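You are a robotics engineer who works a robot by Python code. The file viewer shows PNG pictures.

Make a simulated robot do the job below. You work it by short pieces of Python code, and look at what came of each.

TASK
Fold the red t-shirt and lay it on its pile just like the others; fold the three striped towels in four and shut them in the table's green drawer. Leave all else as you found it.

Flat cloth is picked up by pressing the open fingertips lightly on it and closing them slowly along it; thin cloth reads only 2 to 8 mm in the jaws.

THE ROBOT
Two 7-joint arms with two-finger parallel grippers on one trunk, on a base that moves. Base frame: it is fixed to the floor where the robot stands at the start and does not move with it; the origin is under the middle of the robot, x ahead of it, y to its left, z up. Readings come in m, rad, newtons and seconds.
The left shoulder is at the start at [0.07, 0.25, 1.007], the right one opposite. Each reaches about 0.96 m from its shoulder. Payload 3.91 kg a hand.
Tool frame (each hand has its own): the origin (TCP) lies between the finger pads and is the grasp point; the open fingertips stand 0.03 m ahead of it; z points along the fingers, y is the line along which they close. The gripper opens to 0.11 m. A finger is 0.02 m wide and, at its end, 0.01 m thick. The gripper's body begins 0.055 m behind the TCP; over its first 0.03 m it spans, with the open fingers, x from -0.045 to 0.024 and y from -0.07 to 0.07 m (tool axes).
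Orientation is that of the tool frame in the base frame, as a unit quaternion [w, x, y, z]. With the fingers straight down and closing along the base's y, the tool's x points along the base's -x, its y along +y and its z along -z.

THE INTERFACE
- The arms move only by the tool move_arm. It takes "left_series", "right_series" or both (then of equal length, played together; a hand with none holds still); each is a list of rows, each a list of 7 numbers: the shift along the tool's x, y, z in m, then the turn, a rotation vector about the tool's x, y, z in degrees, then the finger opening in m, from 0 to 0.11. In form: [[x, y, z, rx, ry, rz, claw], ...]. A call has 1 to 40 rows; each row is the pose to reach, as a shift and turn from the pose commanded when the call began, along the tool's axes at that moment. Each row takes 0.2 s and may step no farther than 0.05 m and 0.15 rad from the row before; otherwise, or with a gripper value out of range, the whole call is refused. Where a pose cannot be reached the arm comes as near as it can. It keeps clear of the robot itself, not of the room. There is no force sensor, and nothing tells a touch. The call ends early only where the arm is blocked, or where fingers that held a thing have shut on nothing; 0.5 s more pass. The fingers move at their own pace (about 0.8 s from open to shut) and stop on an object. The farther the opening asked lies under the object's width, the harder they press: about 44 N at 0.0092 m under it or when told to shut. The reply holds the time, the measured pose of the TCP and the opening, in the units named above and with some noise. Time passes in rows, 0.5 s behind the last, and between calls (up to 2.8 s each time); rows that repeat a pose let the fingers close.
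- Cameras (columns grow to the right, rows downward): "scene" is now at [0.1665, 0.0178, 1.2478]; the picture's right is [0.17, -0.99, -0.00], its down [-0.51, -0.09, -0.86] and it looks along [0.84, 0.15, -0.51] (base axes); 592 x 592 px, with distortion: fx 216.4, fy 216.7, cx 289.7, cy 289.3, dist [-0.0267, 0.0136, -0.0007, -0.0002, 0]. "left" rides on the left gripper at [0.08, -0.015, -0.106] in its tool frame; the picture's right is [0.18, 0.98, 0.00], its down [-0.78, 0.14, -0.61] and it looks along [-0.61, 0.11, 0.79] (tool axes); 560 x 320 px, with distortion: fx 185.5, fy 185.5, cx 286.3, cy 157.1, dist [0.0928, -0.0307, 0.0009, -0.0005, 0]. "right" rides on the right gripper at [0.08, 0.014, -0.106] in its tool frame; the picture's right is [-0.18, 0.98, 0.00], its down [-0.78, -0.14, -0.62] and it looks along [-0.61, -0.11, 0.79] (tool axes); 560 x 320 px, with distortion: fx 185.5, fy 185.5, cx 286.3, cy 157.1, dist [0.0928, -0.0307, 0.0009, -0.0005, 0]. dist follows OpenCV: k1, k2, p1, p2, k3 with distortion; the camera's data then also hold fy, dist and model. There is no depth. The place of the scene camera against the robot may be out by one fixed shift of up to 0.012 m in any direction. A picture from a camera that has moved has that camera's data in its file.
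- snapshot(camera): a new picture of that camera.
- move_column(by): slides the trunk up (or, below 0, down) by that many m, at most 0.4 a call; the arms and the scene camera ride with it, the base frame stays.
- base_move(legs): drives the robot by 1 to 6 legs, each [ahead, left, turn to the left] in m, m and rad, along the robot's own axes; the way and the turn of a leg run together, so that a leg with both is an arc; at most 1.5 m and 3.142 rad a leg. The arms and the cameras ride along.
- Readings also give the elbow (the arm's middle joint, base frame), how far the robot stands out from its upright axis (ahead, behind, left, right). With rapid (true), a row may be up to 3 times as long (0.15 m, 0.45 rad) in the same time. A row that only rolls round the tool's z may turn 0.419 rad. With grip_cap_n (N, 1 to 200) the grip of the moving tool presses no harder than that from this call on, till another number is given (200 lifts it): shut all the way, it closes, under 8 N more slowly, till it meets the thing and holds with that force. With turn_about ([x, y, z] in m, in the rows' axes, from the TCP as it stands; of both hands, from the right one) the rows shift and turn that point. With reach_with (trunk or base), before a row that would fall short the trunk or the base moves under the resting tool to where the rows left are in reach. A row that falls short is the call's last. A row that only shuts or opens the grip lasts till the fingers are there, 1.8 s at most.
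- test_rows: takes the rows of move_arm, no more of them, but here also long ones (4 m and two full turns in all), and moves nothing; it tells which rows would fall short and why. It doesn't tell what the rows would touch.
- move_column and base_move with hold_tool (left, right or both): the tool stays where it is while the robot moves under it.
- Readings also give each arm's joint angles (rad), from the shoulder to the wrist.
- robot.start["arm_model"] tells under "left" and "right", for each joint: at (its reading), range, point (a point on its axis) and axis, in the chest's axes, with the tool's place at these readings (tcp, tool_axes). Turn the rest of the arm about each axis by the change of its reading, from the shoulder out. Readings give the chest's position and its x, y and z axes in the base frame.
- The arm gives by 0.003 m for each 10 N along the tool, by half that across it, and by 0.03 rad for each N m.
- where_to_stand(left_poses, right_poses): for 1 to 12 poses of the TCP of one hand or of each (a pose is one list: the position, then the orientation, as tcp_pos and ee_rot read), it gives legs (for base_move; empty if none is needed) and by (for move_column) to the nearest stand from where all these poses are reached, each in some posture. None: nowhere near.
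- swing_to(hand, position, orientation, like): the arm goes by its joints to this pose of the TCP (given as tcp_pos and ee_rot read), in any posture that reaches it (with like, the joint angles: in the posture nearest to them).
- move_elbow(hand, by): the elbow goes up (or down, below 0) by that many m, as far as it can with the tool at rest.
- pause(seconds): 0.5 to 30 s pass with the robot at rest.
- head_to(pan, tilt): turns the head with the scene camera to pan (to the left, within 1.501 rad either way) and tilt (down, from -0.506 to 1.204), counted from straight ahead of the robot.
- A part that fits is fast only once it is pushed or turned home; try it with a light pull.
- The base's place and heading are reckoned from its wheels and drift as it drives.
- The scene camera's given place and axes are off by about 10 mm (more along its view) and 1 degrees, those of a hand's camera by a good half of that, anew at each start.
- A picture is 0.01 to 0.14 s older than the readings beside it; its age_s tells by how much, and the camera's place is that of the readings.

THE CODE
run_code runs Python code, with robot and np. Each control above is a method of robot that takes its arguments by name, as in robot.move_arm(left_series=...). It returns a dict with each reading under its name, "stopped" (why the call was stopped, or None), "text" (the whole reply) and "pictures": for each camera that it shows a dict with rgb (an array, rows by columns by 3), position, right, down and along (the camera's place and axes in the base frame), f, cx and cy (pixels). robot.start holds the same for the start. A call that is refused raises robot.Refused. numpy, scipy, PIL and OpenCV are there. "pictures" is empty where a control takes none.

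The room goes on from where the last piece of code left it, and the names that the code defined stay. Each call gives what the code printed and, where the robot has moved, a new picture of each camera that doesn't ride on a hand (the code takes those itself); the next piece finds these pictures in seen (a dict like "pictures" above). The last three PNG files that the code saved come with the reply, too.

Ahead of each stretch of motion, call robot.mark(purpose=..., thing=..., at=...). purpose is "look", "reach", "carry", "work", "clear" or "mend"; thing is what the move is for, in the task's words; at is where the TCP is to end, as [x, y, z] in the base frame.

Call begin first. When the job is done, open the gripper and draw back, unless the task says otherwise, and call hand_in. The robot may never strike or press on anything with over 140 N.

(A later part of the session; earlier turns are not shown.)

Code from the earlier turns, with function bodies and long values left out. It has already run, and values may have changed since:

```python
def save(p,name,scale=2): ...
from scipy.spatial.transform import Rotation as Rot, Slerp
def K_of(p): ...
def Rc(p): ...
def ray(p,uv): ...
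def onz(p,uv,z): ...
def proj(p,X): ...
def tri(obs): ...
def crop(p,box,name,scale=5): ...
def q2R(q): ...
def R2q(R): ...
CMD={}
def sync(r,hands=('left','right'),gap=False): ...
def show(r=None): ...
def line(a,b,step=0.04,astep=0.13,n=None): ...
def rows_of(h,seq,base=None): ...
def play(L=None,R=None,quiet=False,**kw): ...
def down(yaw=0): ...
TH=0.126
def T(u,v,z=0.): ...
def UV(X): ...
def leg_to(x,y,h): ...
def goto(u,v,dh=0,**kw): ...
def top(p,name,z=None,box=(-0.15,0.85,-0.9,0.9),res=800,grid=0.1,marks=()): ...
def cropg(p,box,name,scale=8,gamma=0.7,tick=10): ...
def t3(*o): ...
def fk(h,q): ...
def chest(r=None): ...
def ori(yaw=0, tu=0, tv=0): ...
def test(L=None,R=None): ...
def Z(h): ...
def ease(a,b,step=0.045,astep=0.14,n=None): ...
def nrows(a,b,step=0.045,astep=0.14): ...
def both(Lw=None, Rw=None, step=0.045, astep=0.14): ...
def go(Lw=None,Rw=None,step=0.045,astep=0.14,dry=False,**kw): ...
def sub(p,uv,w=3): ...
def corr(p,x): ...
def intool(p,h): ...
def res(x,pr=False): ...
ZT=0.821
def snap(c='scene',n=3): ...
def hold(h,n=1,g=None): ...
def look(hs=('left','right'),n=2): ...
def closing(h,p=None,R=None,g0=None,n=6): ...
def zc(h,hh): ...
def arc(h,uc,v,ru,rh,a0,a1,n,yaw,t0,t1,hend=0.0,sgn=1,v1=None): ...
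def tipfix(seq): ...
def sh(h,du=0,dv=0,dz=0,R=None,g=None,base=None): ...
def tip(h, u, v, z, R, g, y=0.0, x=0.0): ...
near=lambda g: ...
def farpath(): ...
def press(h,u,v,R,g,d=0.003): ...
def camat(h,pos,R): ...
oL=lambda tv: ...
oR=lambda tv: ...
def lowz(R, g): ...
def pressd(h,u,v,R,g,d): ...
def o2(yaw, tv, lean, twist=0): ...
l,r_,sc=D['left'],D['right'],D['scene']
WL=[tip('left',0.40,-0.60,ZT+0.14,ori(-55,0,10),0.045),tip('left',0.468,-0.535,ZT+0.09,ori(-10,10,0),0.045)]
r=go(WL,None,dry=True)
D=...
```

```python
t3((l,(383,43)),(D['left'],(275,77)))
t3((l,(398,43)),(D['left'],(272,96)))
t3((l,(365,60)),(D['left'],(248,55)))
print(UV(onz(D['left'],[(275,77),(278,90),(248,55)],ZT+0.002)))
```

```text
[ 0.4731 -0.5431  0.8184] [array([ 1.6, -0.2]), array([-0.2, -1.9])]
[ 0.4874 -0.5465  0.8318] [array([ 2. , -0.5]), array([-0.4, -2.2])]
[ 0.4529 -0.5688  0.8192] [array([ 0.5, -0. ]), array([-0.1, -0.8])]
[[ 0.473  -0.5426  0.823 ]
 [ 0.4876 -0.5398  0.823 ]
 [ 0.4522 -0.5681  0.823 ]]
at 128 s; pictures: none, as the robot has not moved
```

```python
g=(0.477,-0.547); Rg=ori(0,5,0)
L,_=both([tip('left',*g,ZT+0.03,Rg,0.036),pressd('left',*g,Rg,0.036,0.002)],None,step=[0.035,0.012])
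L+=closing('left',L[-1][0],Rg,0.036,n=5)
r=play(L); 
if r['left_finger_gap']>0.0008:
    robot.mark(purpose='carry',thing='yellow striped towel',at=T(0.15,0.15,1.3).tolist())
    go([tip('left',0.485,-0.54,ZT+0.12,ori(-10,10,0),0),tip('left',0.52,-0.42,ZT+0.30,ori(-40,25,-20),0)],
       [tip('right',0.08,-0.68,ZT+0.18,ori(-50,15,35),0.05),tip('right',0.03,-0.66,ZT+0.22,ori(10,20,10),0.06)])
D=look(('left','right','scene'))
```

```text
left [ 1.2692 -0.2893  0.8526] cmd [ 1.2677 -0.288   0.8488] gap 0.0023 roterr 0.4 elbow [1.203, 0.039, 1.2108] q [1.735, 0.574, -2.162, 1.473, 1.672, -1.096, 1.67]
right [ 0.9163 -0.4945  0.9736] cmd [ 0.9157 -0.4967  0.9721] gap 0.0276 roterr 0.1 elbow [0.549, -0.6819, 1.103] q [1.346, 0.784, -1.429, 1.651, 2.281, -1.454, 1.454]
t 136.1 base [0.5974, -0.0529, -0.684] chest [0.6008, -0.0555, 1.1658] stopped None
left [ 1.2843 -0.1485  1.1469] cmd [ 1.2834 -0.148   1.1464] gap 0.0022 roterr 0.3 elbow [1.1459, 0.2719, 1.2951] q [2.334, 1.098, -2.101, 1.988, 1.468, -1.276, 0.984]
right [ 0.8316 -0.461   1.0722] cmd [ 0.8315 -0.4623  1.0717] gap 0.0586 roterr 0.2 elbow [0.4639, -0.6889, 1.1549] q [1.492, 1.007, -1.206, 2.293, 1.724, -1.429, 0.312]
t 140.2 base [0.5974, -0.0529, -0.684] chest [0.6005, -0.0544, 1.1652] stopped None
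at 142 s; pictures: scene, hands.png
```

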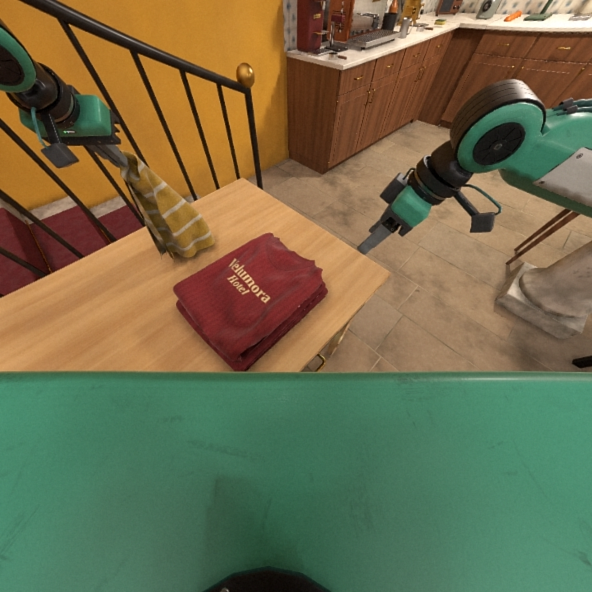

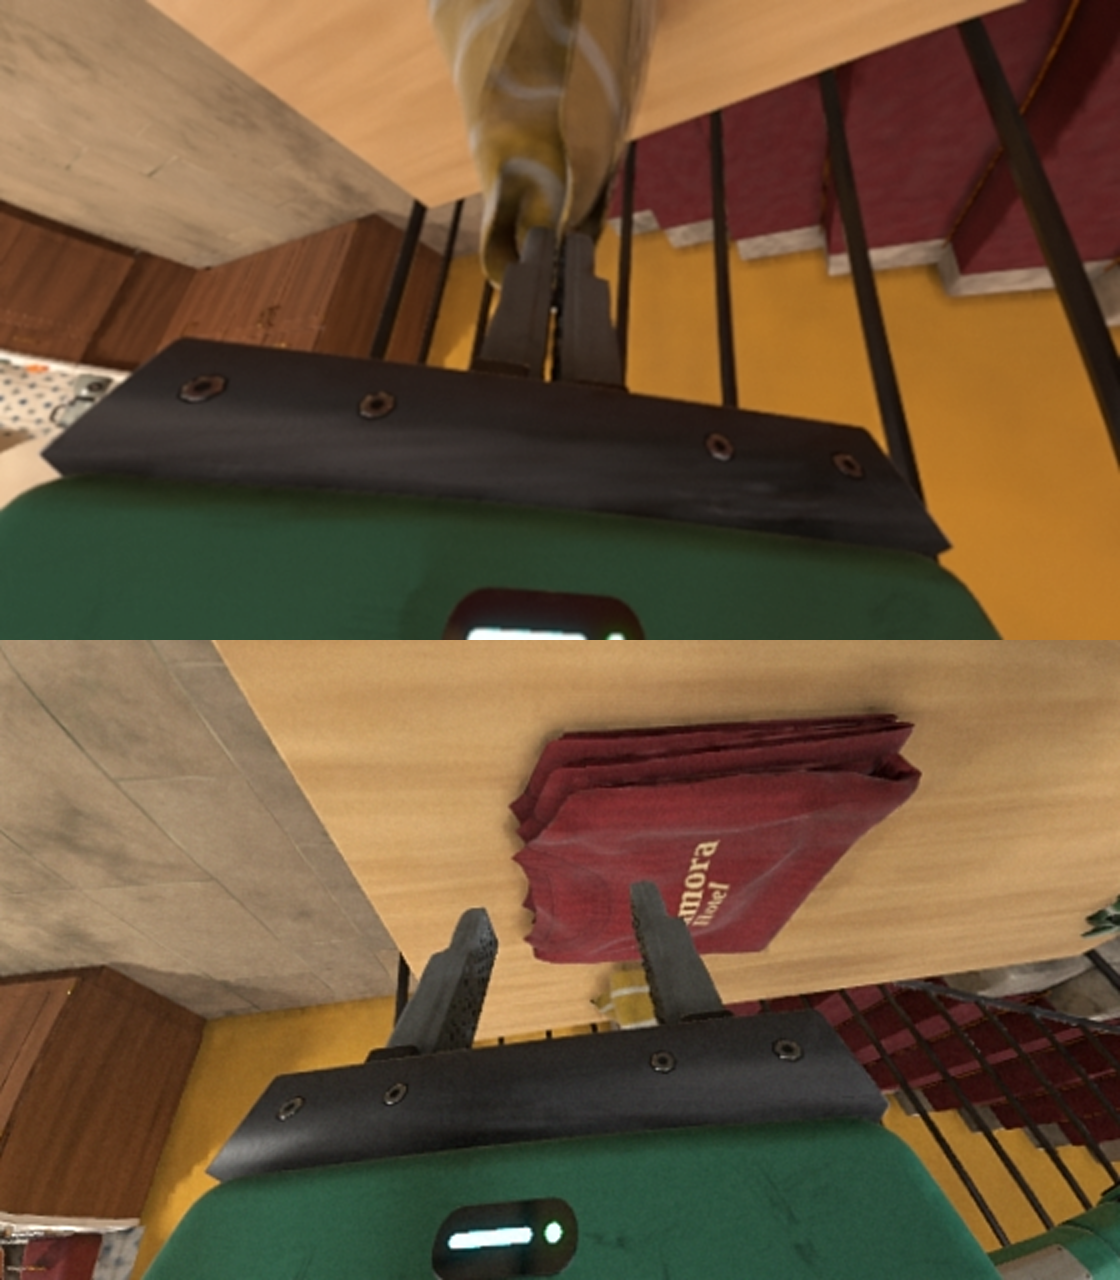

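```python
def aim(z,x):
    # tool orientation from the finger direction and the camera-side direction, both in table axes
    Rz=Rot.from_euler('z',TH); z=np.array(z,float); z/=np.linalg.norm(z); x=np.array(x,float); x-=z*(x@z); x/=np.linalg.norm(x)
    return Rz*Rot.from_matrix(np.c_[x,np.cross(z,x),z])
goto(-0.40,0.06,0); print(UV(CMD['left'][0]),UV(CMD['right'][0]))
RL=aim((0.5,-0.6,-0.62),(-0.45,0.35,-0.6))
print(np.degrees((CMD['left'][1].inv()*RL).magnitude()))
Rz=Rot.from_euler('z',TH)
print('now z',Rz.inv().apply(CMD['left'][1].apply([0,0,1])),'x',Rz.inv().apply(CMD['left'][1].apply([1,0,0])))
print('now z',Rz.inv().apply(CMD['right'][1].apply([0,0,1])),'x',Rz.inv().apply(CMD['right'][1].apply([1,0,0])))
D=look(('left','right','scene')); show()
```

```text
base uv [-0.4011  0.0623  0.    ] 0.014999999999999986
[0.1906 0.4231 1.1462] [ 0.0417 -0.1067  1.0708]
54.80504759013021
now z [ 0.5249  0.0792 -0.8475] x [-0.842  -0.0971 -0.5306]
now z [ 0.1092  0.3663 -0.9241] x [-0.5245 -0.7684 -0.3665]
left [0.8642 0.6387 1.1462] cmd [0.8642 0.6387 1.1462] gap 0.0022 roterr 0.0 elbow [0.4602, 0.826, 1.298] q [2.349, 1.094, -2.124, 1.991, 1.464, -1.262, 0.988]
right [0.7831 0.0944 1.0708] cmd [0.7831 0.0944 1.0708] gap 0.0586 roterr 0.0 elbow [0.697, -0.328, 1.154] q [1.491, 1.007, -1.208, 2.292, 1.723, -1.428, 0.311]
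t 144.9 base [0.3226, 0.2064, 0.141] chest [0.3276, 0.2043, 1.165] stopped None
at 146 s; pictures: scene, hands.png
```

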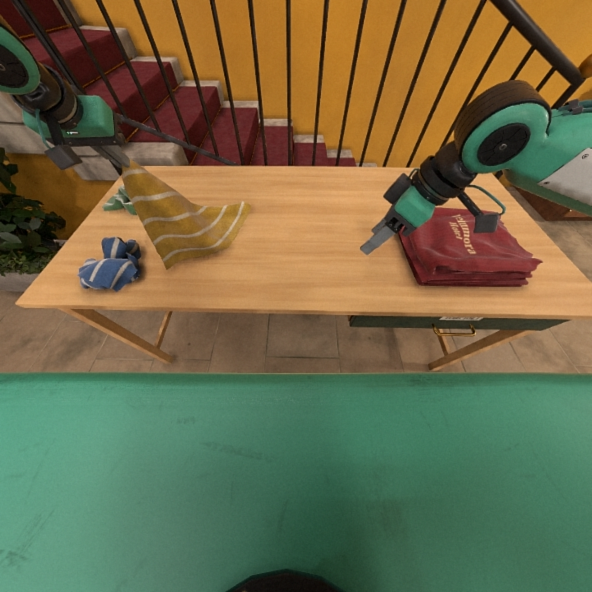

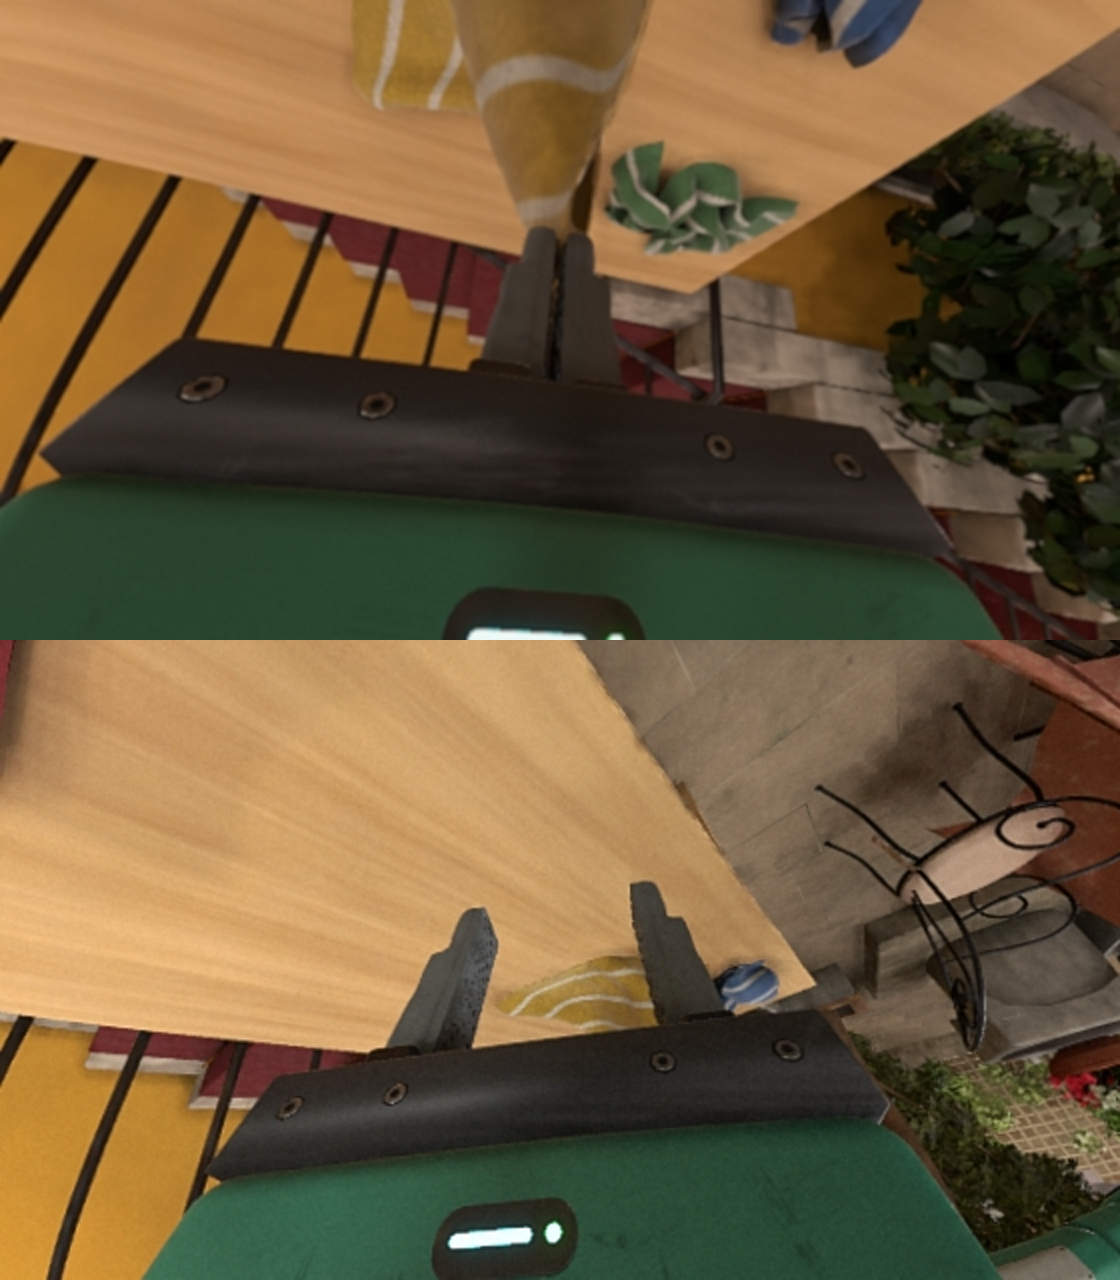

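```python
D=look(('left','right','scene'),4)
cropg(D['scene'],(100,145,270,285),'a.png',7,gamma=0.9)
top(D['scene'],'b.png',box=(-0.1,0.7,-0.3,0.8),res=1100)
print('chair',UV(onz(D['right'],[(409,74),(413,102),(478,33),(471,72)],0)))
```

```text
chair [[-0.2905  1.2567  0.    ]
 [-0.2541  1.638   0.    ]
 [-0.6977  1.2846  0.    ]
 [-0.665   1.6691  0.    ]]
at 147 s; pictures: hands.png, a.png, b.png
```

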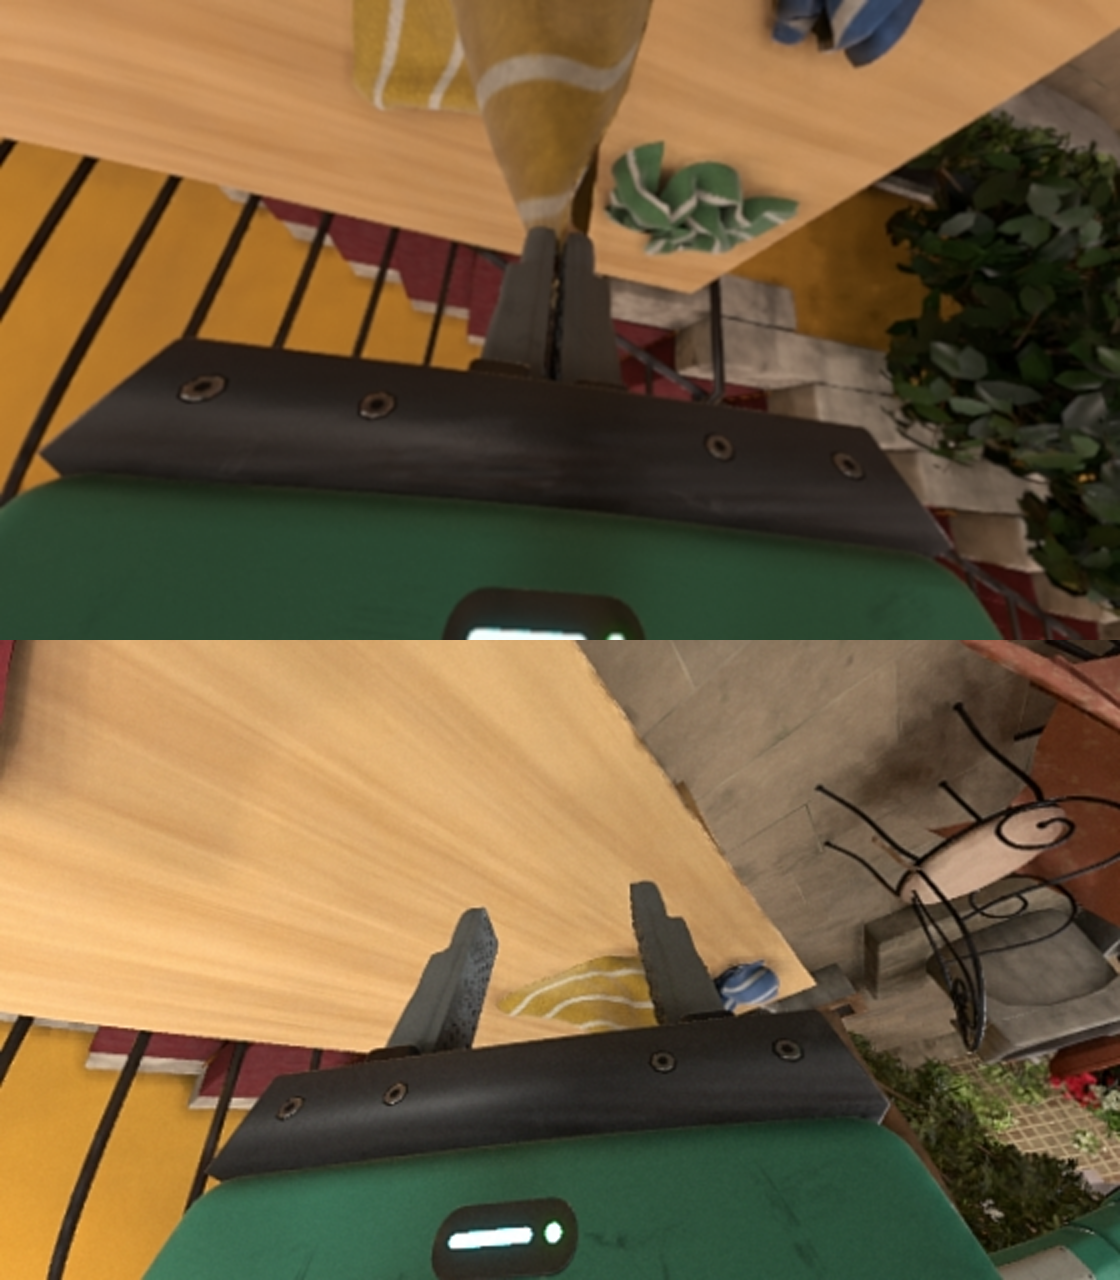

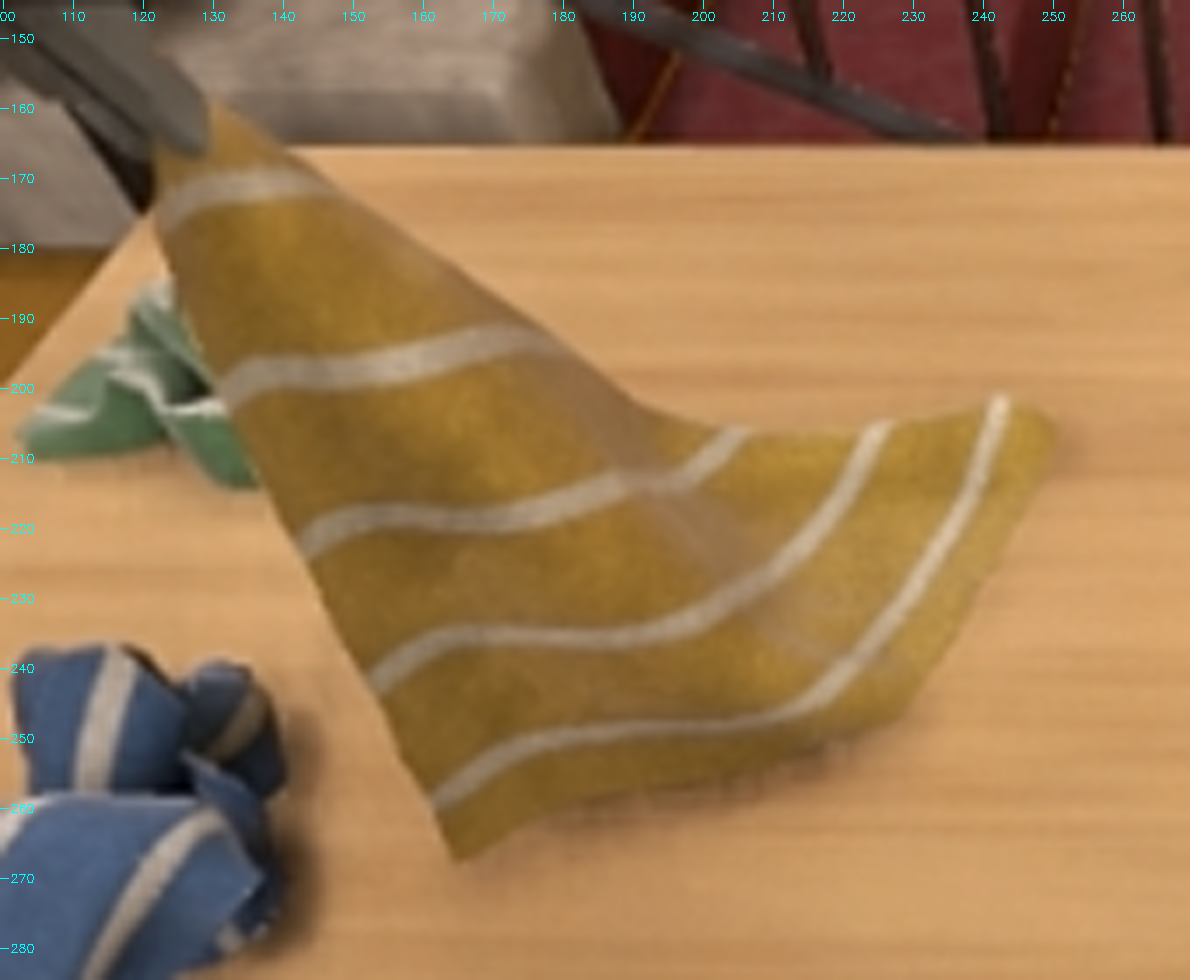

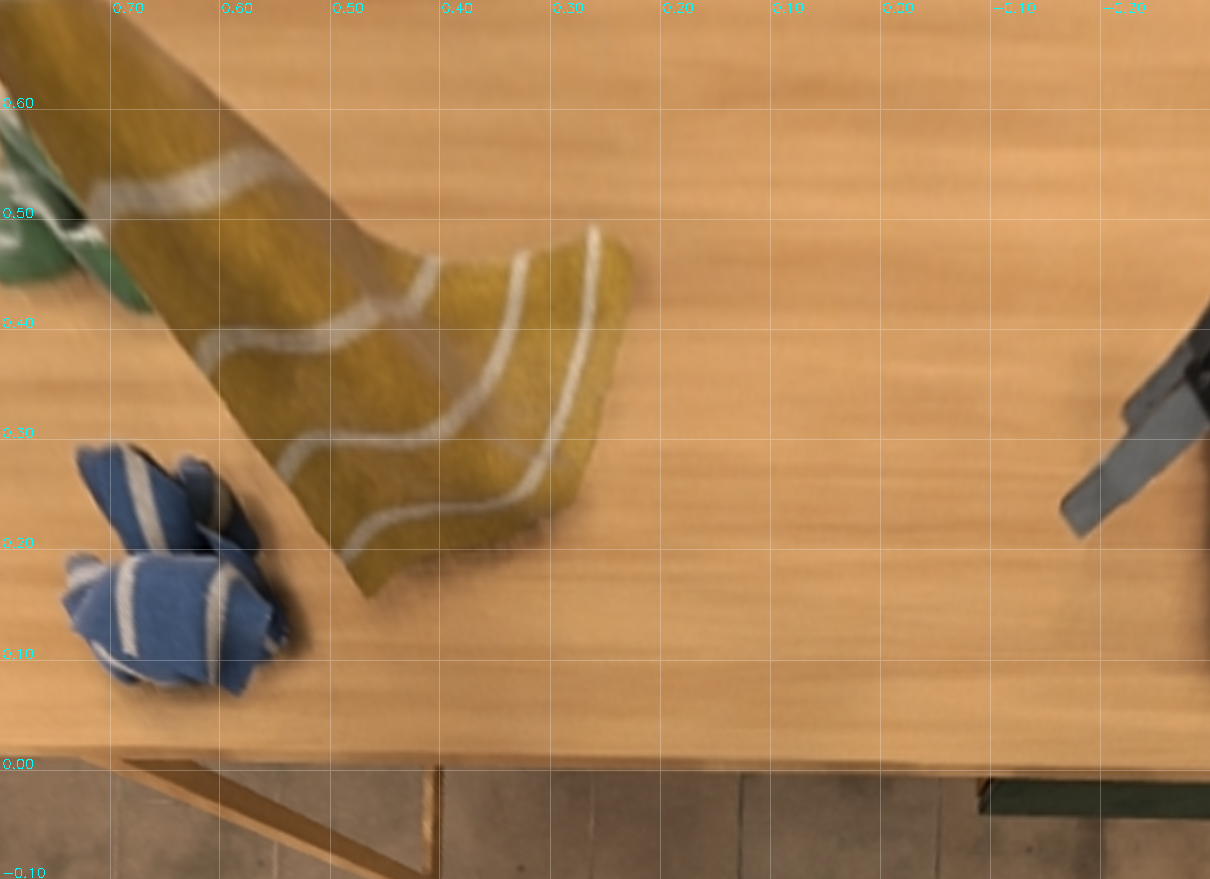

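```python
WL=[tip('left',0.225,0.405,ZT+0.245,ori(-30,25,0),0),tip('left',0.29,0.39,ZT+0.18,ori(-60,20,0),0),tip('left',0.355,0.38,ZT+0.12,ori(-80,15,0),0)]
WR=[tip('right',0.05,-0.02,ZT+0.19,ori(62,5,22),0.05),tip('right',0.06,0.08,ZT+0.16,ori(72,5,23),0.04),tip('right',0.07,0.18,ZT+0.13,ori(82,3,25),0.035)]
r=go(WL,WR,step=0.035,dry=True)
if 'every' in r['text']:
    robot.mark(purpose='work',thing='yellow striped towel',at=WL[-1][0].tolist())
    go(WL,WR,step=0.035); D=look(('left','right','scene')); top(D['scene'],'b.png',box=(-0.1,0.7,-0.3,0.8),res=1100)
```

```text
every row is in reach
left [1.0236 0.6173 0.9704] cmd [1.025  0.6156 0.97  ] gap 0.0022 roterr 0.3 elbow [0.6349, 0.7391, 1.2522] q [1.874, 0.679, -2.117, 1.344, 1.731, -1.066, -0.789]
right [0.7755 0.3706 0.9811] cmd [0.7752 0.3696 0.9811] gap 0.0367 roterr 0.4 elbow [0.8189, -0.0753, 1.1019] q [1.398, 0.284, -1.421, 1.929, 1.363, -1.29, 0.208]
t 150.8 base [0.3228, 0.2065, 0.139] chest [0.3277, 0.2063, 1.1655] stopped None
at 151 s; pictures: scene, hands.png, b.png
```

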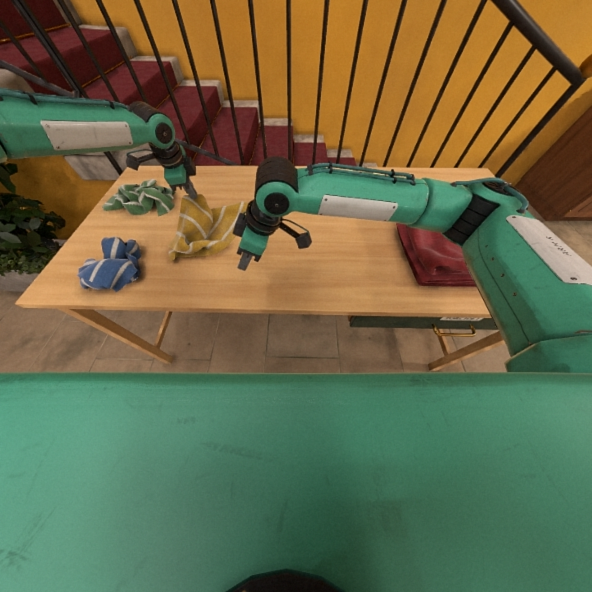

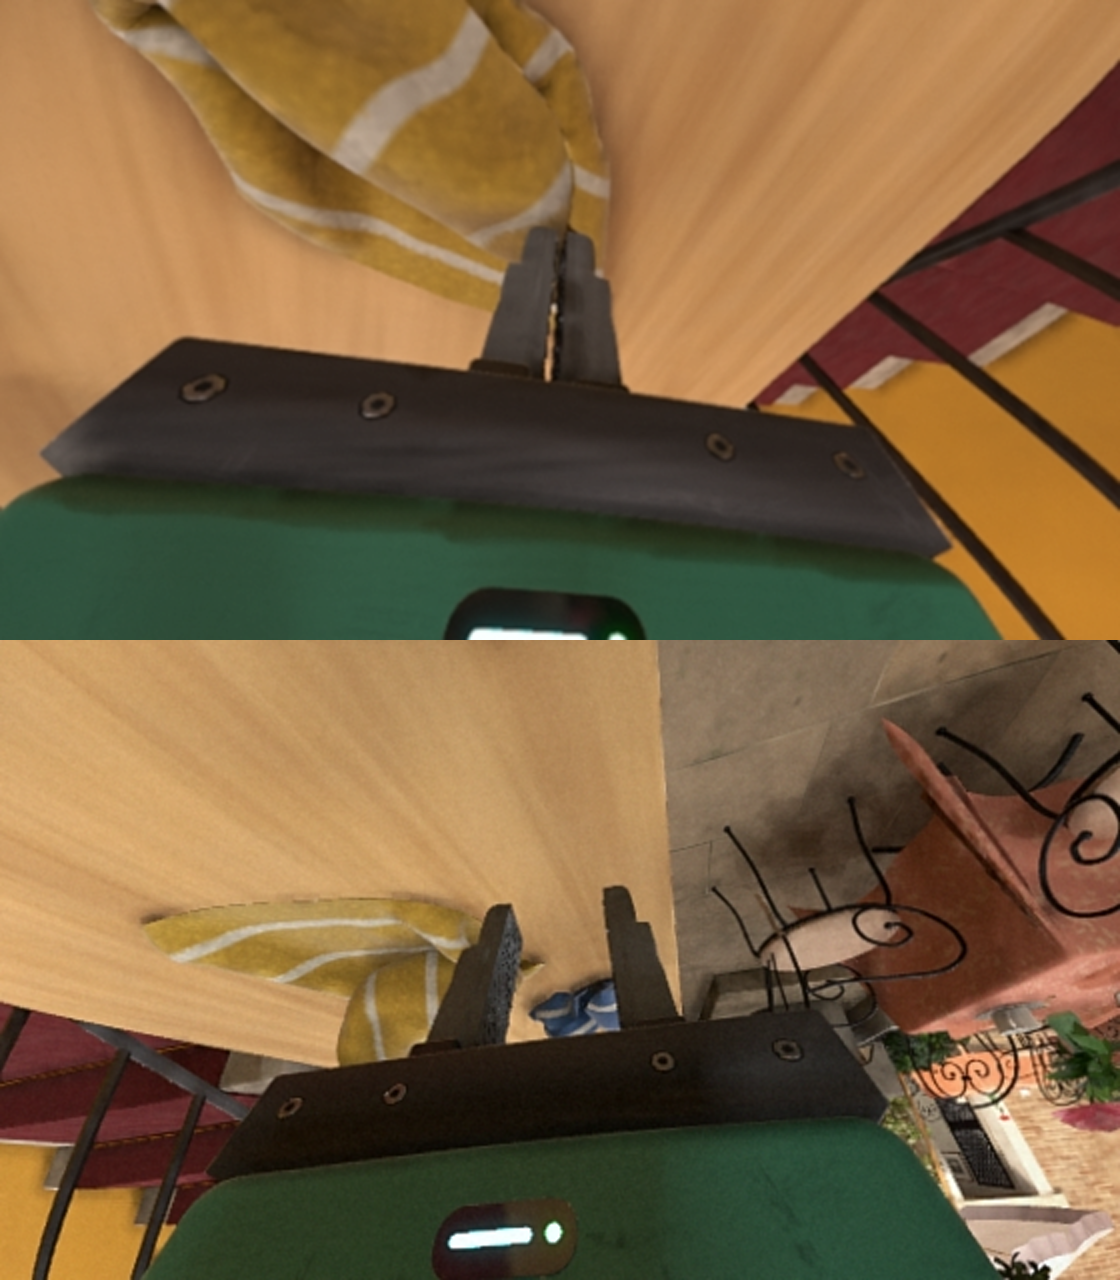

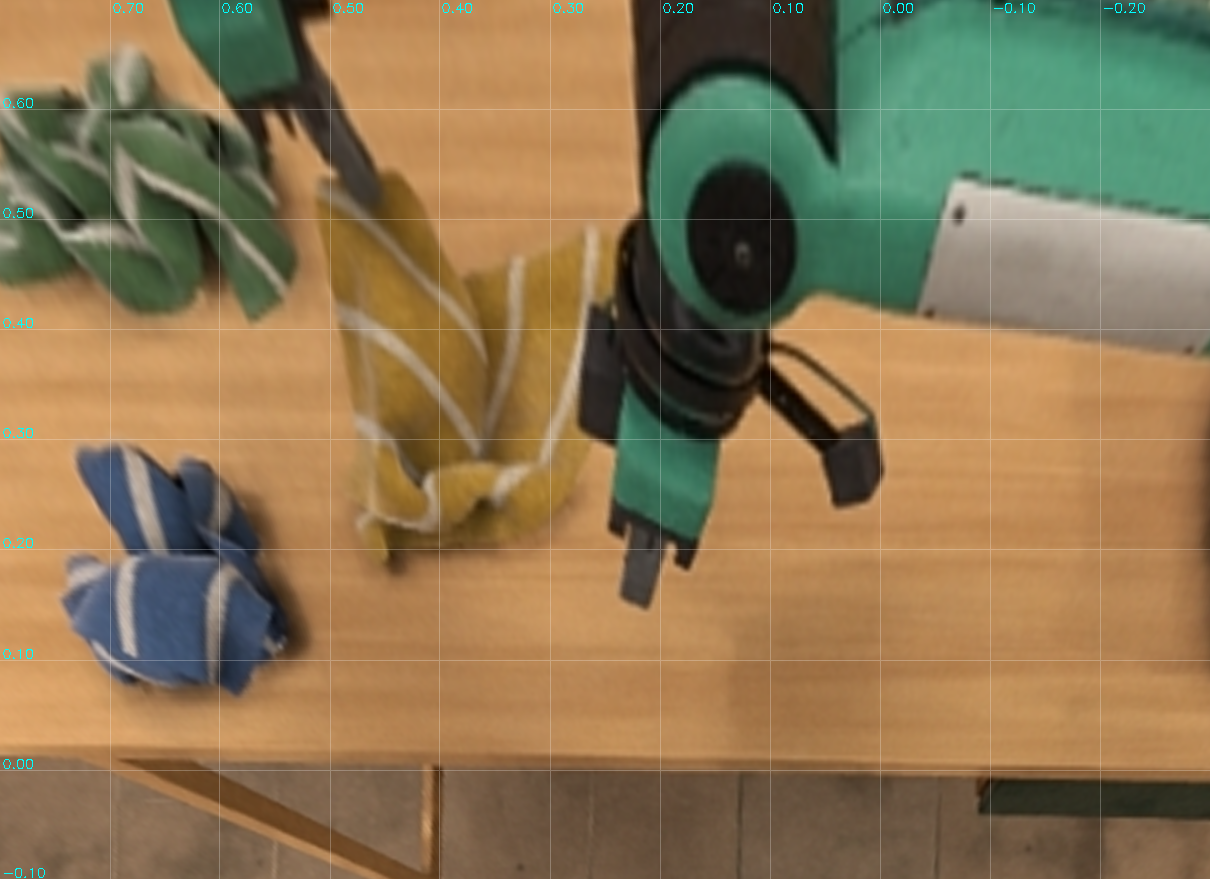

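```python
D=look(('left','right','scene'),4); D7=D
cropg(D['scene'],(155,185,250,275),'a.png',11,gamma=0.9)
cropg(D['right'],(160,115,300,215),'b.png',8,gamma=0.9)
```

```text
at 151 s; pictures: hands.png, a.png, b.png
```

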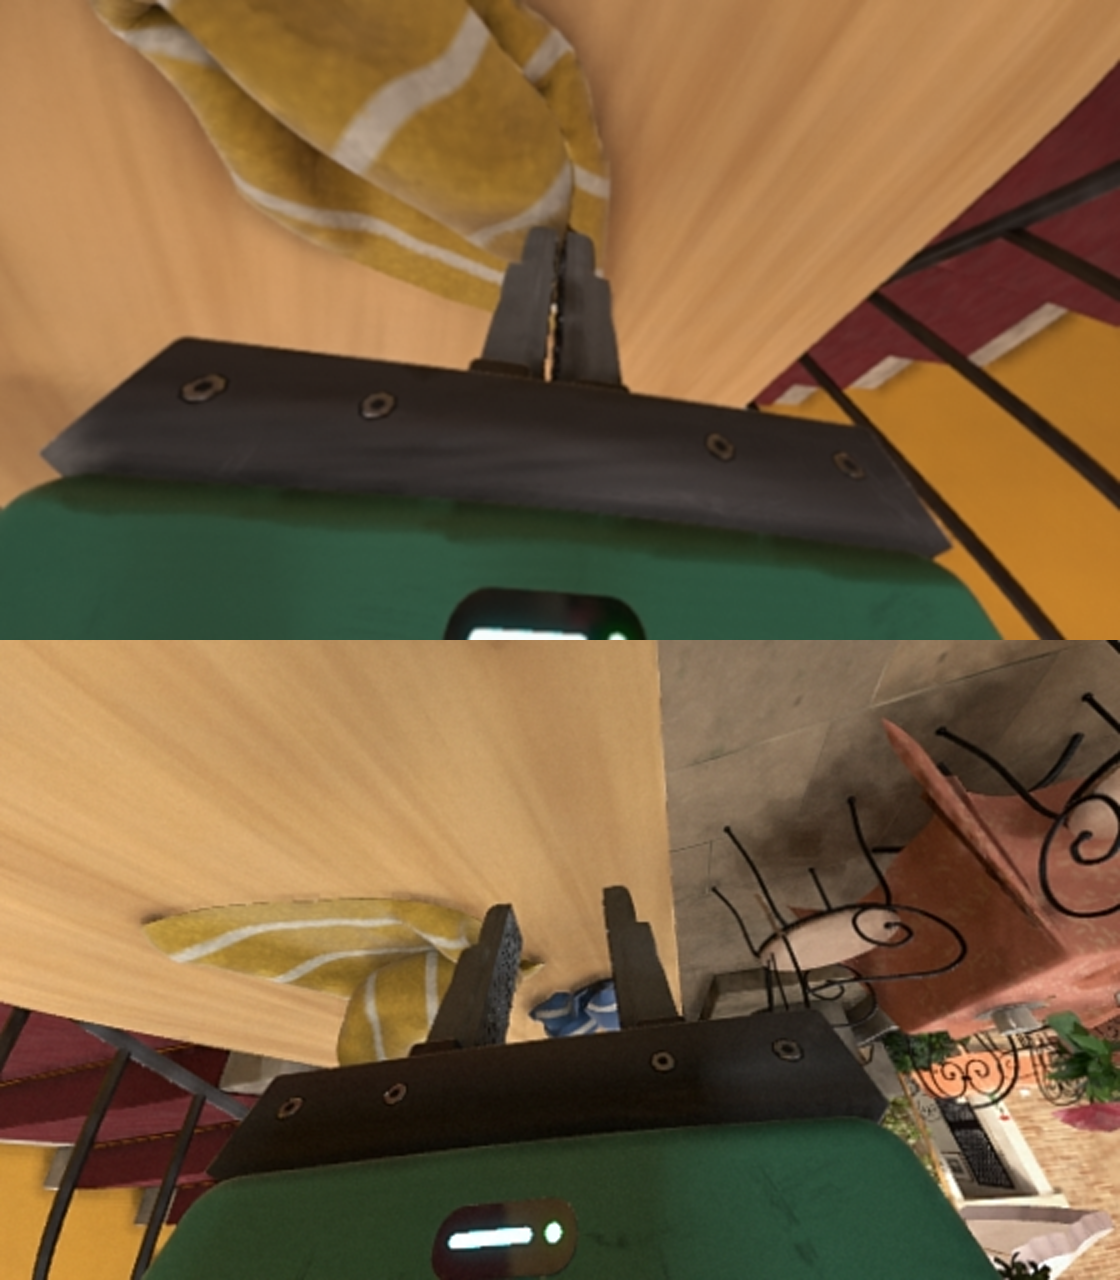

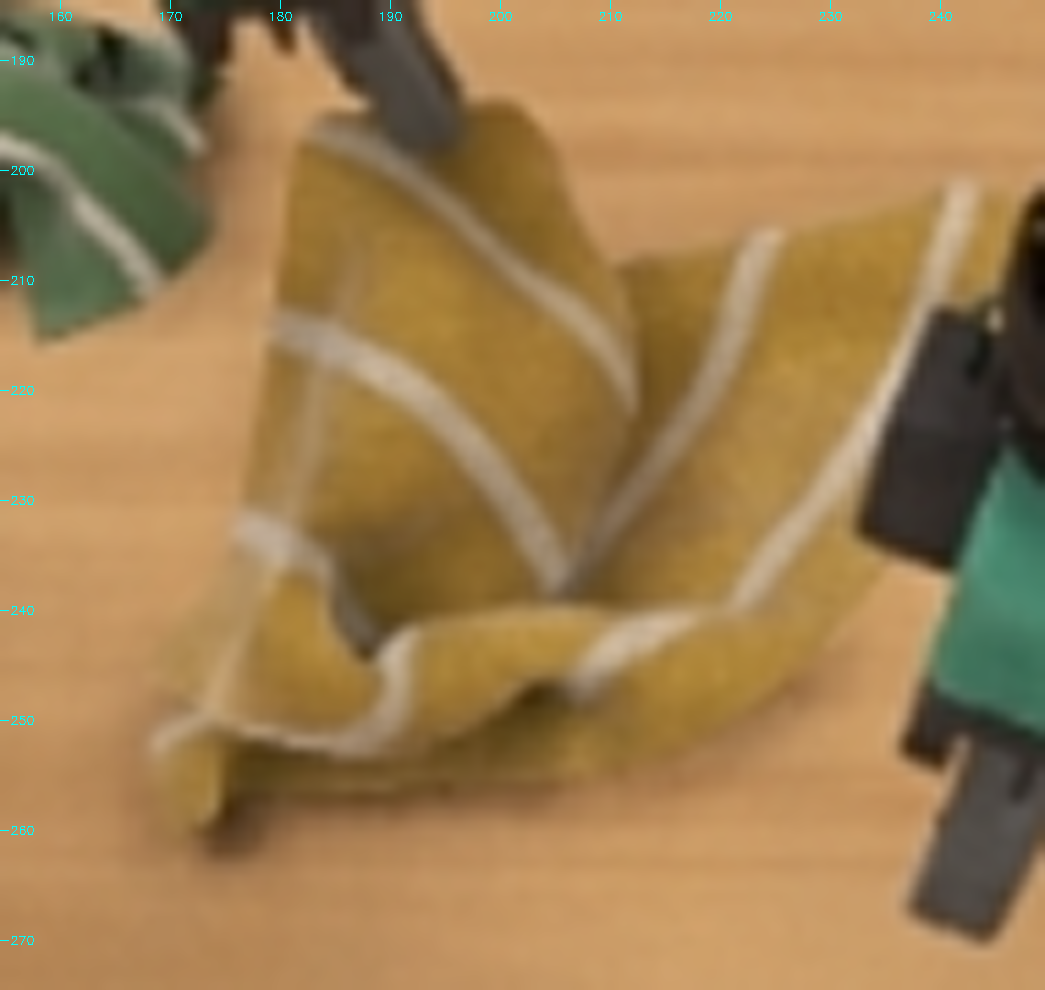

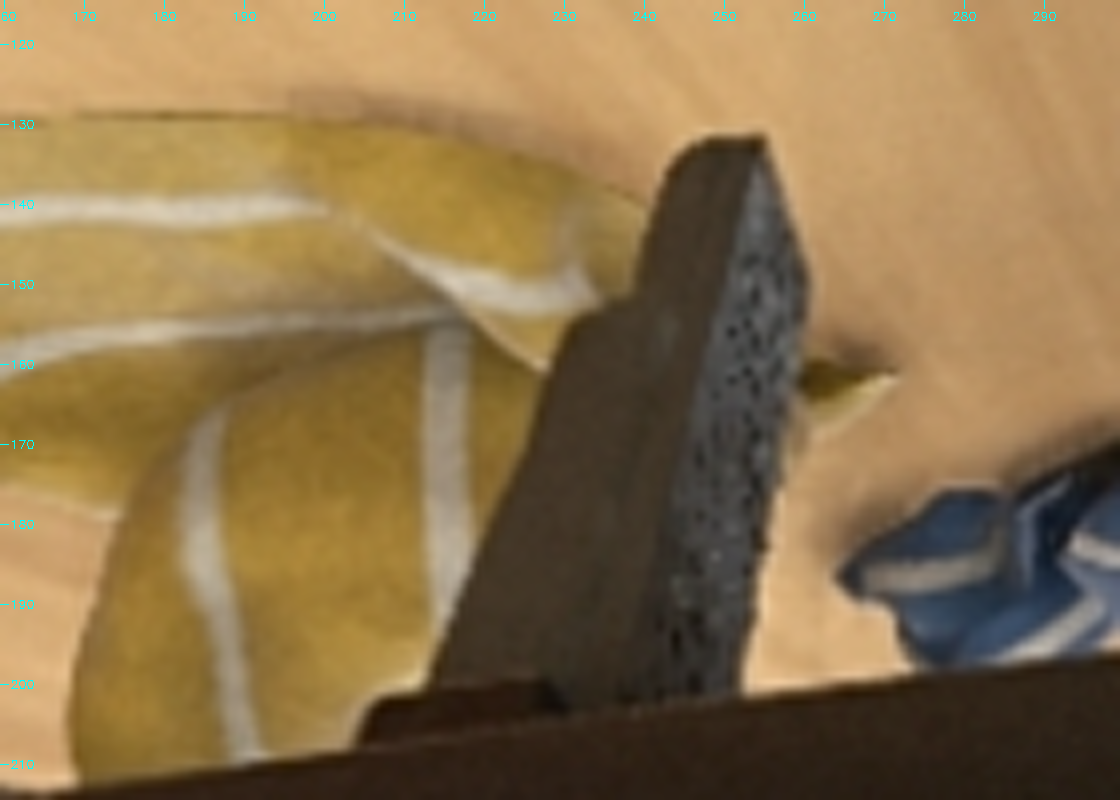

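```python
RA=aim((0.45,0.8,-0.35),(0,0,1))
WL=[tip('left',0.30,0.33,ZT+0.27,ori(-125,15,-5),0),tip('left',0.22,0.24,ZT+0.41,ori(-175,20,-15),0),tip('left',0.17,0.17,ZT+0.46,ori(-215,20,-20),0)]
Rs=Slerp([0,1],Rot.concatenate([CMD['right'][1],RA]))
WR=[tip('right',0.05,0.08,ZT+0.16,Rs(0.4),0.06),tip('right',0.04,0.0,ZT+0.20,Rs(0.75),0.07),tip('right',0.05,-0.03,ZT+0.23,RA,0.07)]
print(np.degrees((CMD['right'][1].inv()*RA).magnitude()))
r=go(WL,WR,dry=True)
```

```text
165.80426977451017
right hand would fall short: row 14, 15, 16, 17, 18, 19, 20, 21, 22, 23 (row 14: joint 4 at its end (1 is at the shoulder); short by 0.013 m and 0.122 rad; another posture of the arm reaches the last pose; with reach_with the robot looks for a place from which the rows are in reach)
at 151 s; pictures: scene
```

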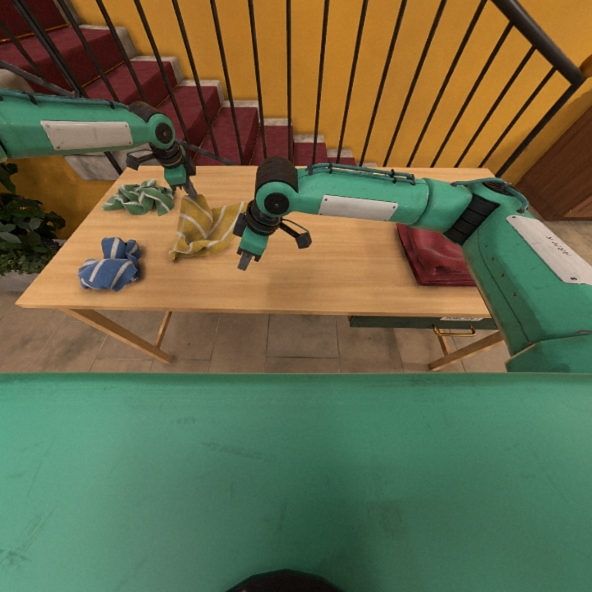

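```python
RA=aim((0.4,0.85,-0.2),(0,0,-1))
WL=[tip('left',0.32,0.33,ZT+0.27,ori(-125,15,-5),0),tip('left',0.28,0.25,ZT+0.41,ori(-175,20,-15),0),tip('left',0.26,0.17,ZT+0.47,ori(-215,20,-20),0)]
Rs=Slerp([0,1],Rot.concatenate([CMD['right'][1],RA]))
WR=[tip('right',0.08,0.08,ZT+0.15,Rs(0.3),0.06),tip('right',0.11,0.0,ZT+0.16,Rs(0.65),0.07),tip('right',0.15,-0.05,ZT+0.16,RA,0.07)]
r=go(WL,WR,dry=True)
if 'every' in r['text']:
    robot.mark(purpose='mend',thing='yellow striped towel',at=WL[-1][0].tolist())
    go(WL,WR); robot.pause(seconds=1.0); D=look(('left','right','scene')); cropg(D['scene'],(150,60,400,290),'a.png',5,gamma=0.9)
```

```text
every row is in reach
left [0.9509 0.4059 1.3179] cmd [0.9536 0.405  1.3174] gap 0.0023 roterr 0.2 elbow [0.6201, 0.6971, 1.357] q [2.159, 0.569, -1.609, 1.431, 1.97, -1.414, -2.833]
right [0.8738 0.1375 0.9919] cmd [0.8743 0.1363 0.9902] gap 0.0699 roterr 0.1 elbow [0.623, -0.3581, 1.036] q [0.822, 1.093, -1.072, 2.129, 1.852, -0.283, -0.67]
t 155.7 base [0.3228, 0.2065, 0.139] chest [0.3271, 0.2047, 1.1646] stopped None
at 158 s; pictures: scene, hands.png, a.png
```

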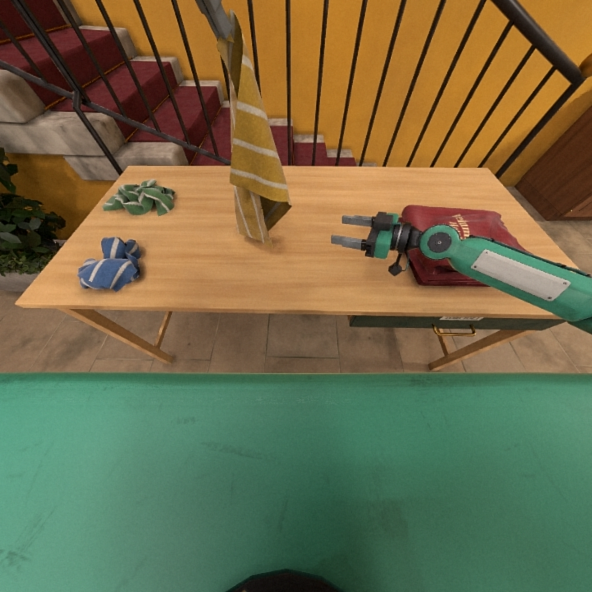

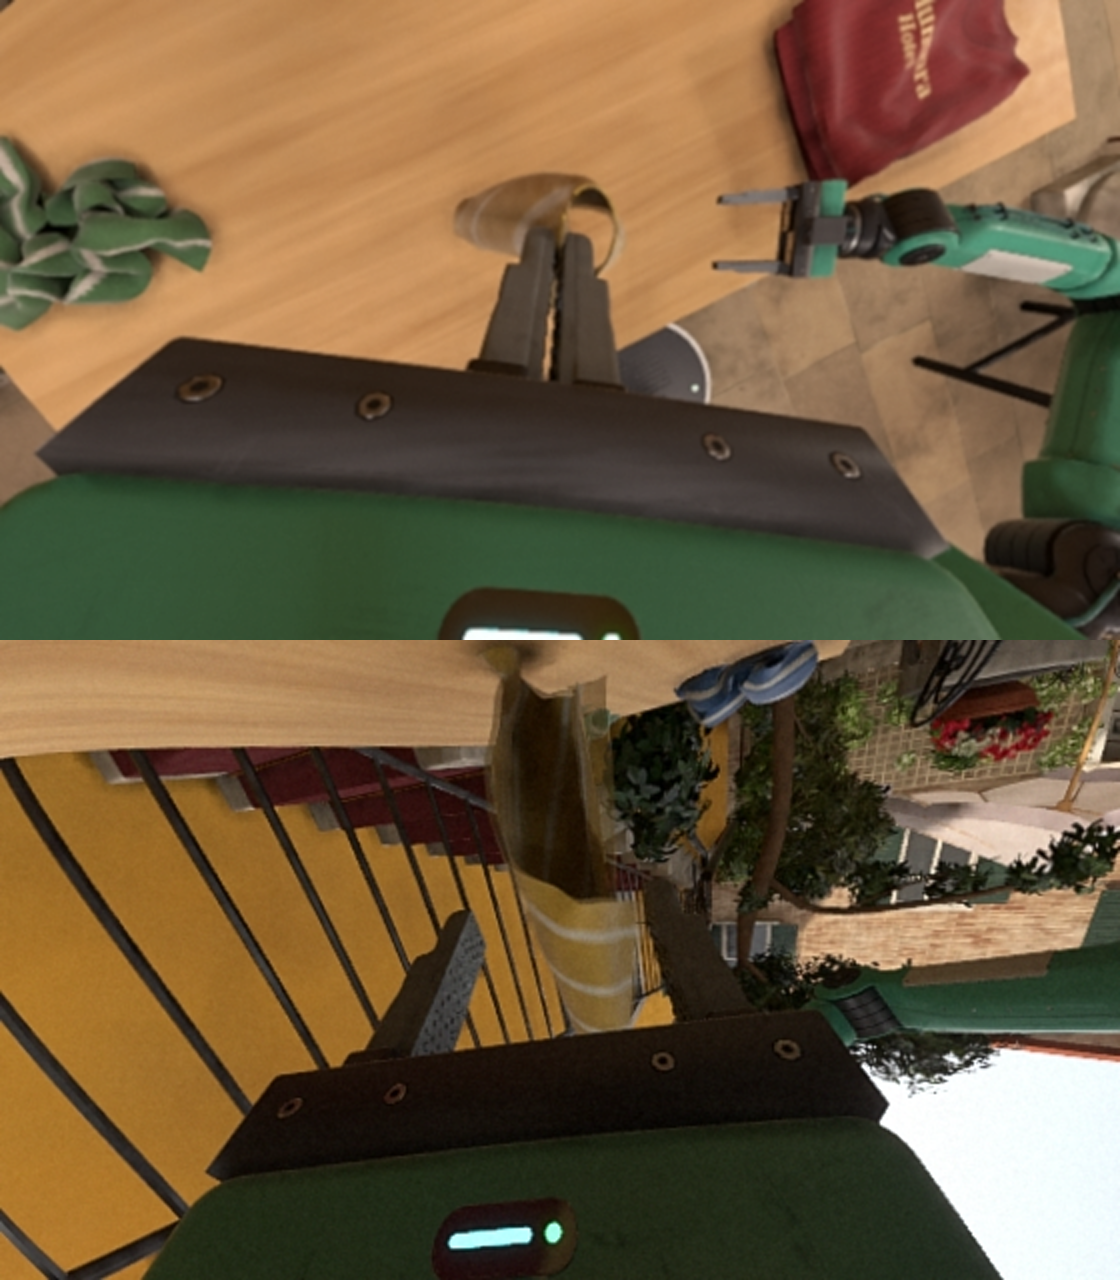

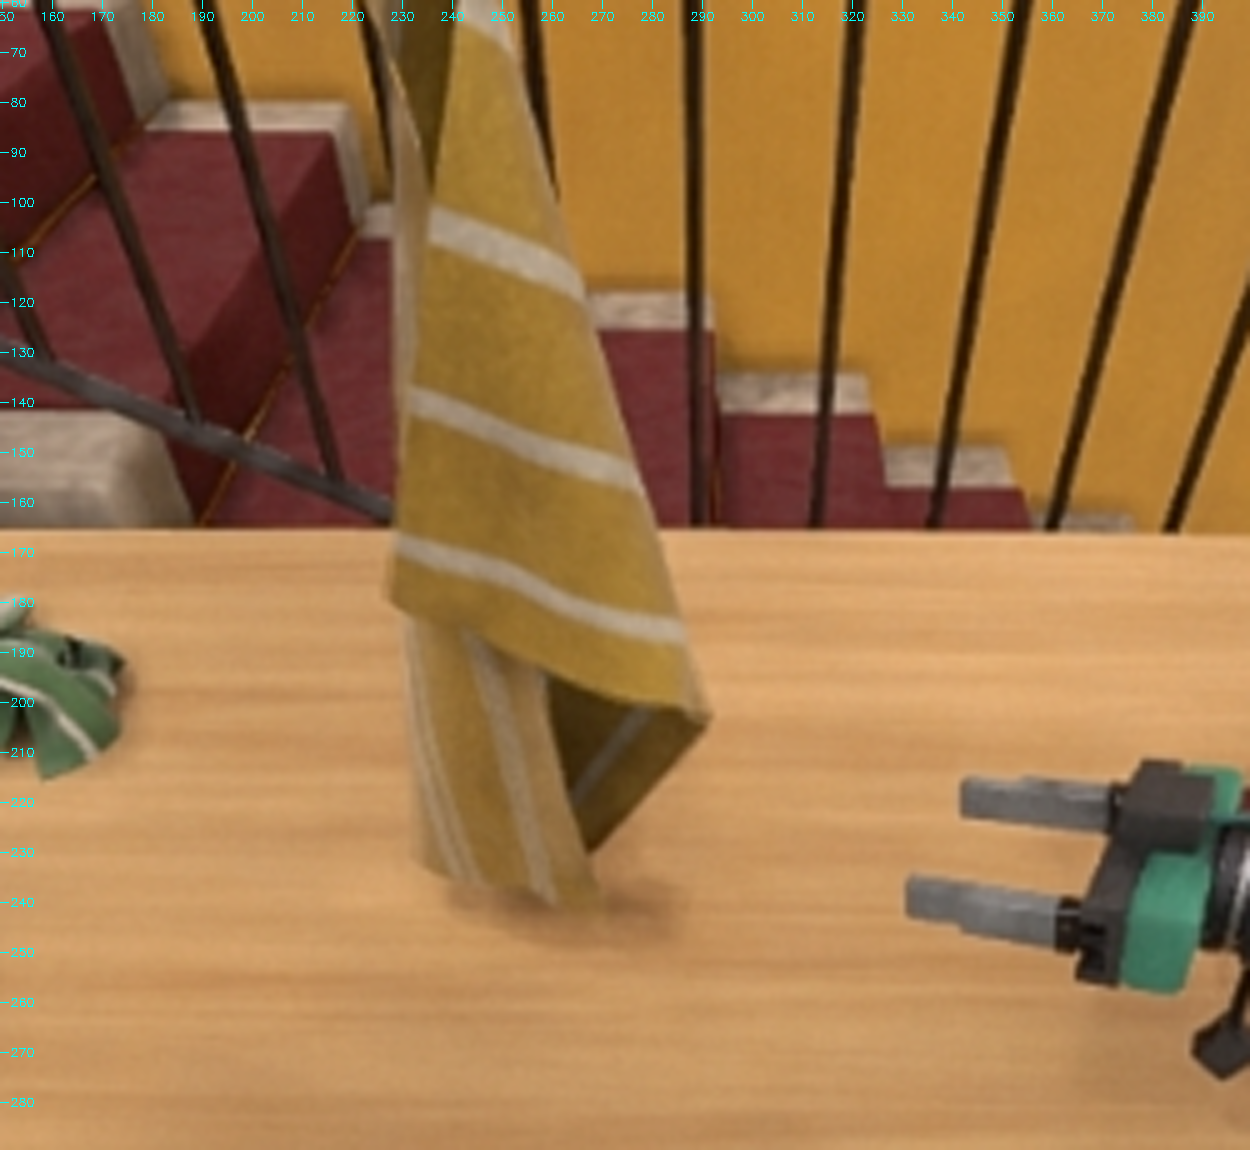

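```python
t3((D['scene'],(228,180)),(D['right'],(317,130)))
t3((D['scene'],(291,203)),(D['right'],(256,115)))
WL=[tip('left',0.26,0.17,ZT+0.465,ori(-150,20,-20),0),tip('left',0.26,0.17,ZT+0.46,ori(-80,20,-20),0)]
RA=aim((0.65,0.72,-0.15),(0,0,-1))
WR=[tip('right',0.13,-0.03,ZT+0.16,aim((0.52,0.8,-0.17),(0,0,-1)),0.06),tip('right',0.12,-0.01,ZT+0.16,RA,0.06)]
r=go(WL,WR,dry=True)
if 'every' in r['text']:
    go(WL,WR); robot.pause(seconds=0.5); D=look(('left','right','scene')); cropg(D['scene'],(150,60,400,290),'a.png',5,gamma=0.9); cropg(D['right'],(200,0,400,200),'b.png',5,gamma=0.6)
```

```text
[0.2139 0.2116 1.0717] [array([-0.3,  0.7]), array([-0.4,  0.6])]
[0.2517 0.0627 0.9883] [array([ 0.8, -1.3]), array([ 1.3, -2.1])]
every row is in reach
left [0.9507 0.4062 1.3081] cmd [0.9536 0.405  1.3074] gap 0.0022 roterr 0.5 elbow [0.5879, 0.6852, 1.407] q [2.346, 0.545, -1.927, 1.456, 2.169, -1.232, -0.56]
right [0.8305 0.1765 0.99  ] cmd [0.8317 0.1758 0.9886] gap 0.061 roterr 0.4 elbow [0.5731, -0.2971, 0.9029] q [0.346, 0.808, -0.668, 2.354, 0.494, -0.552, 0.4]
t 165.4 base [0.3228, 0.2065, 0.139] chest [0.3267, 0.2045, 1.1656] stopped None
at 167 s; pictures: scene, hands.png, a.png, b.png
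```

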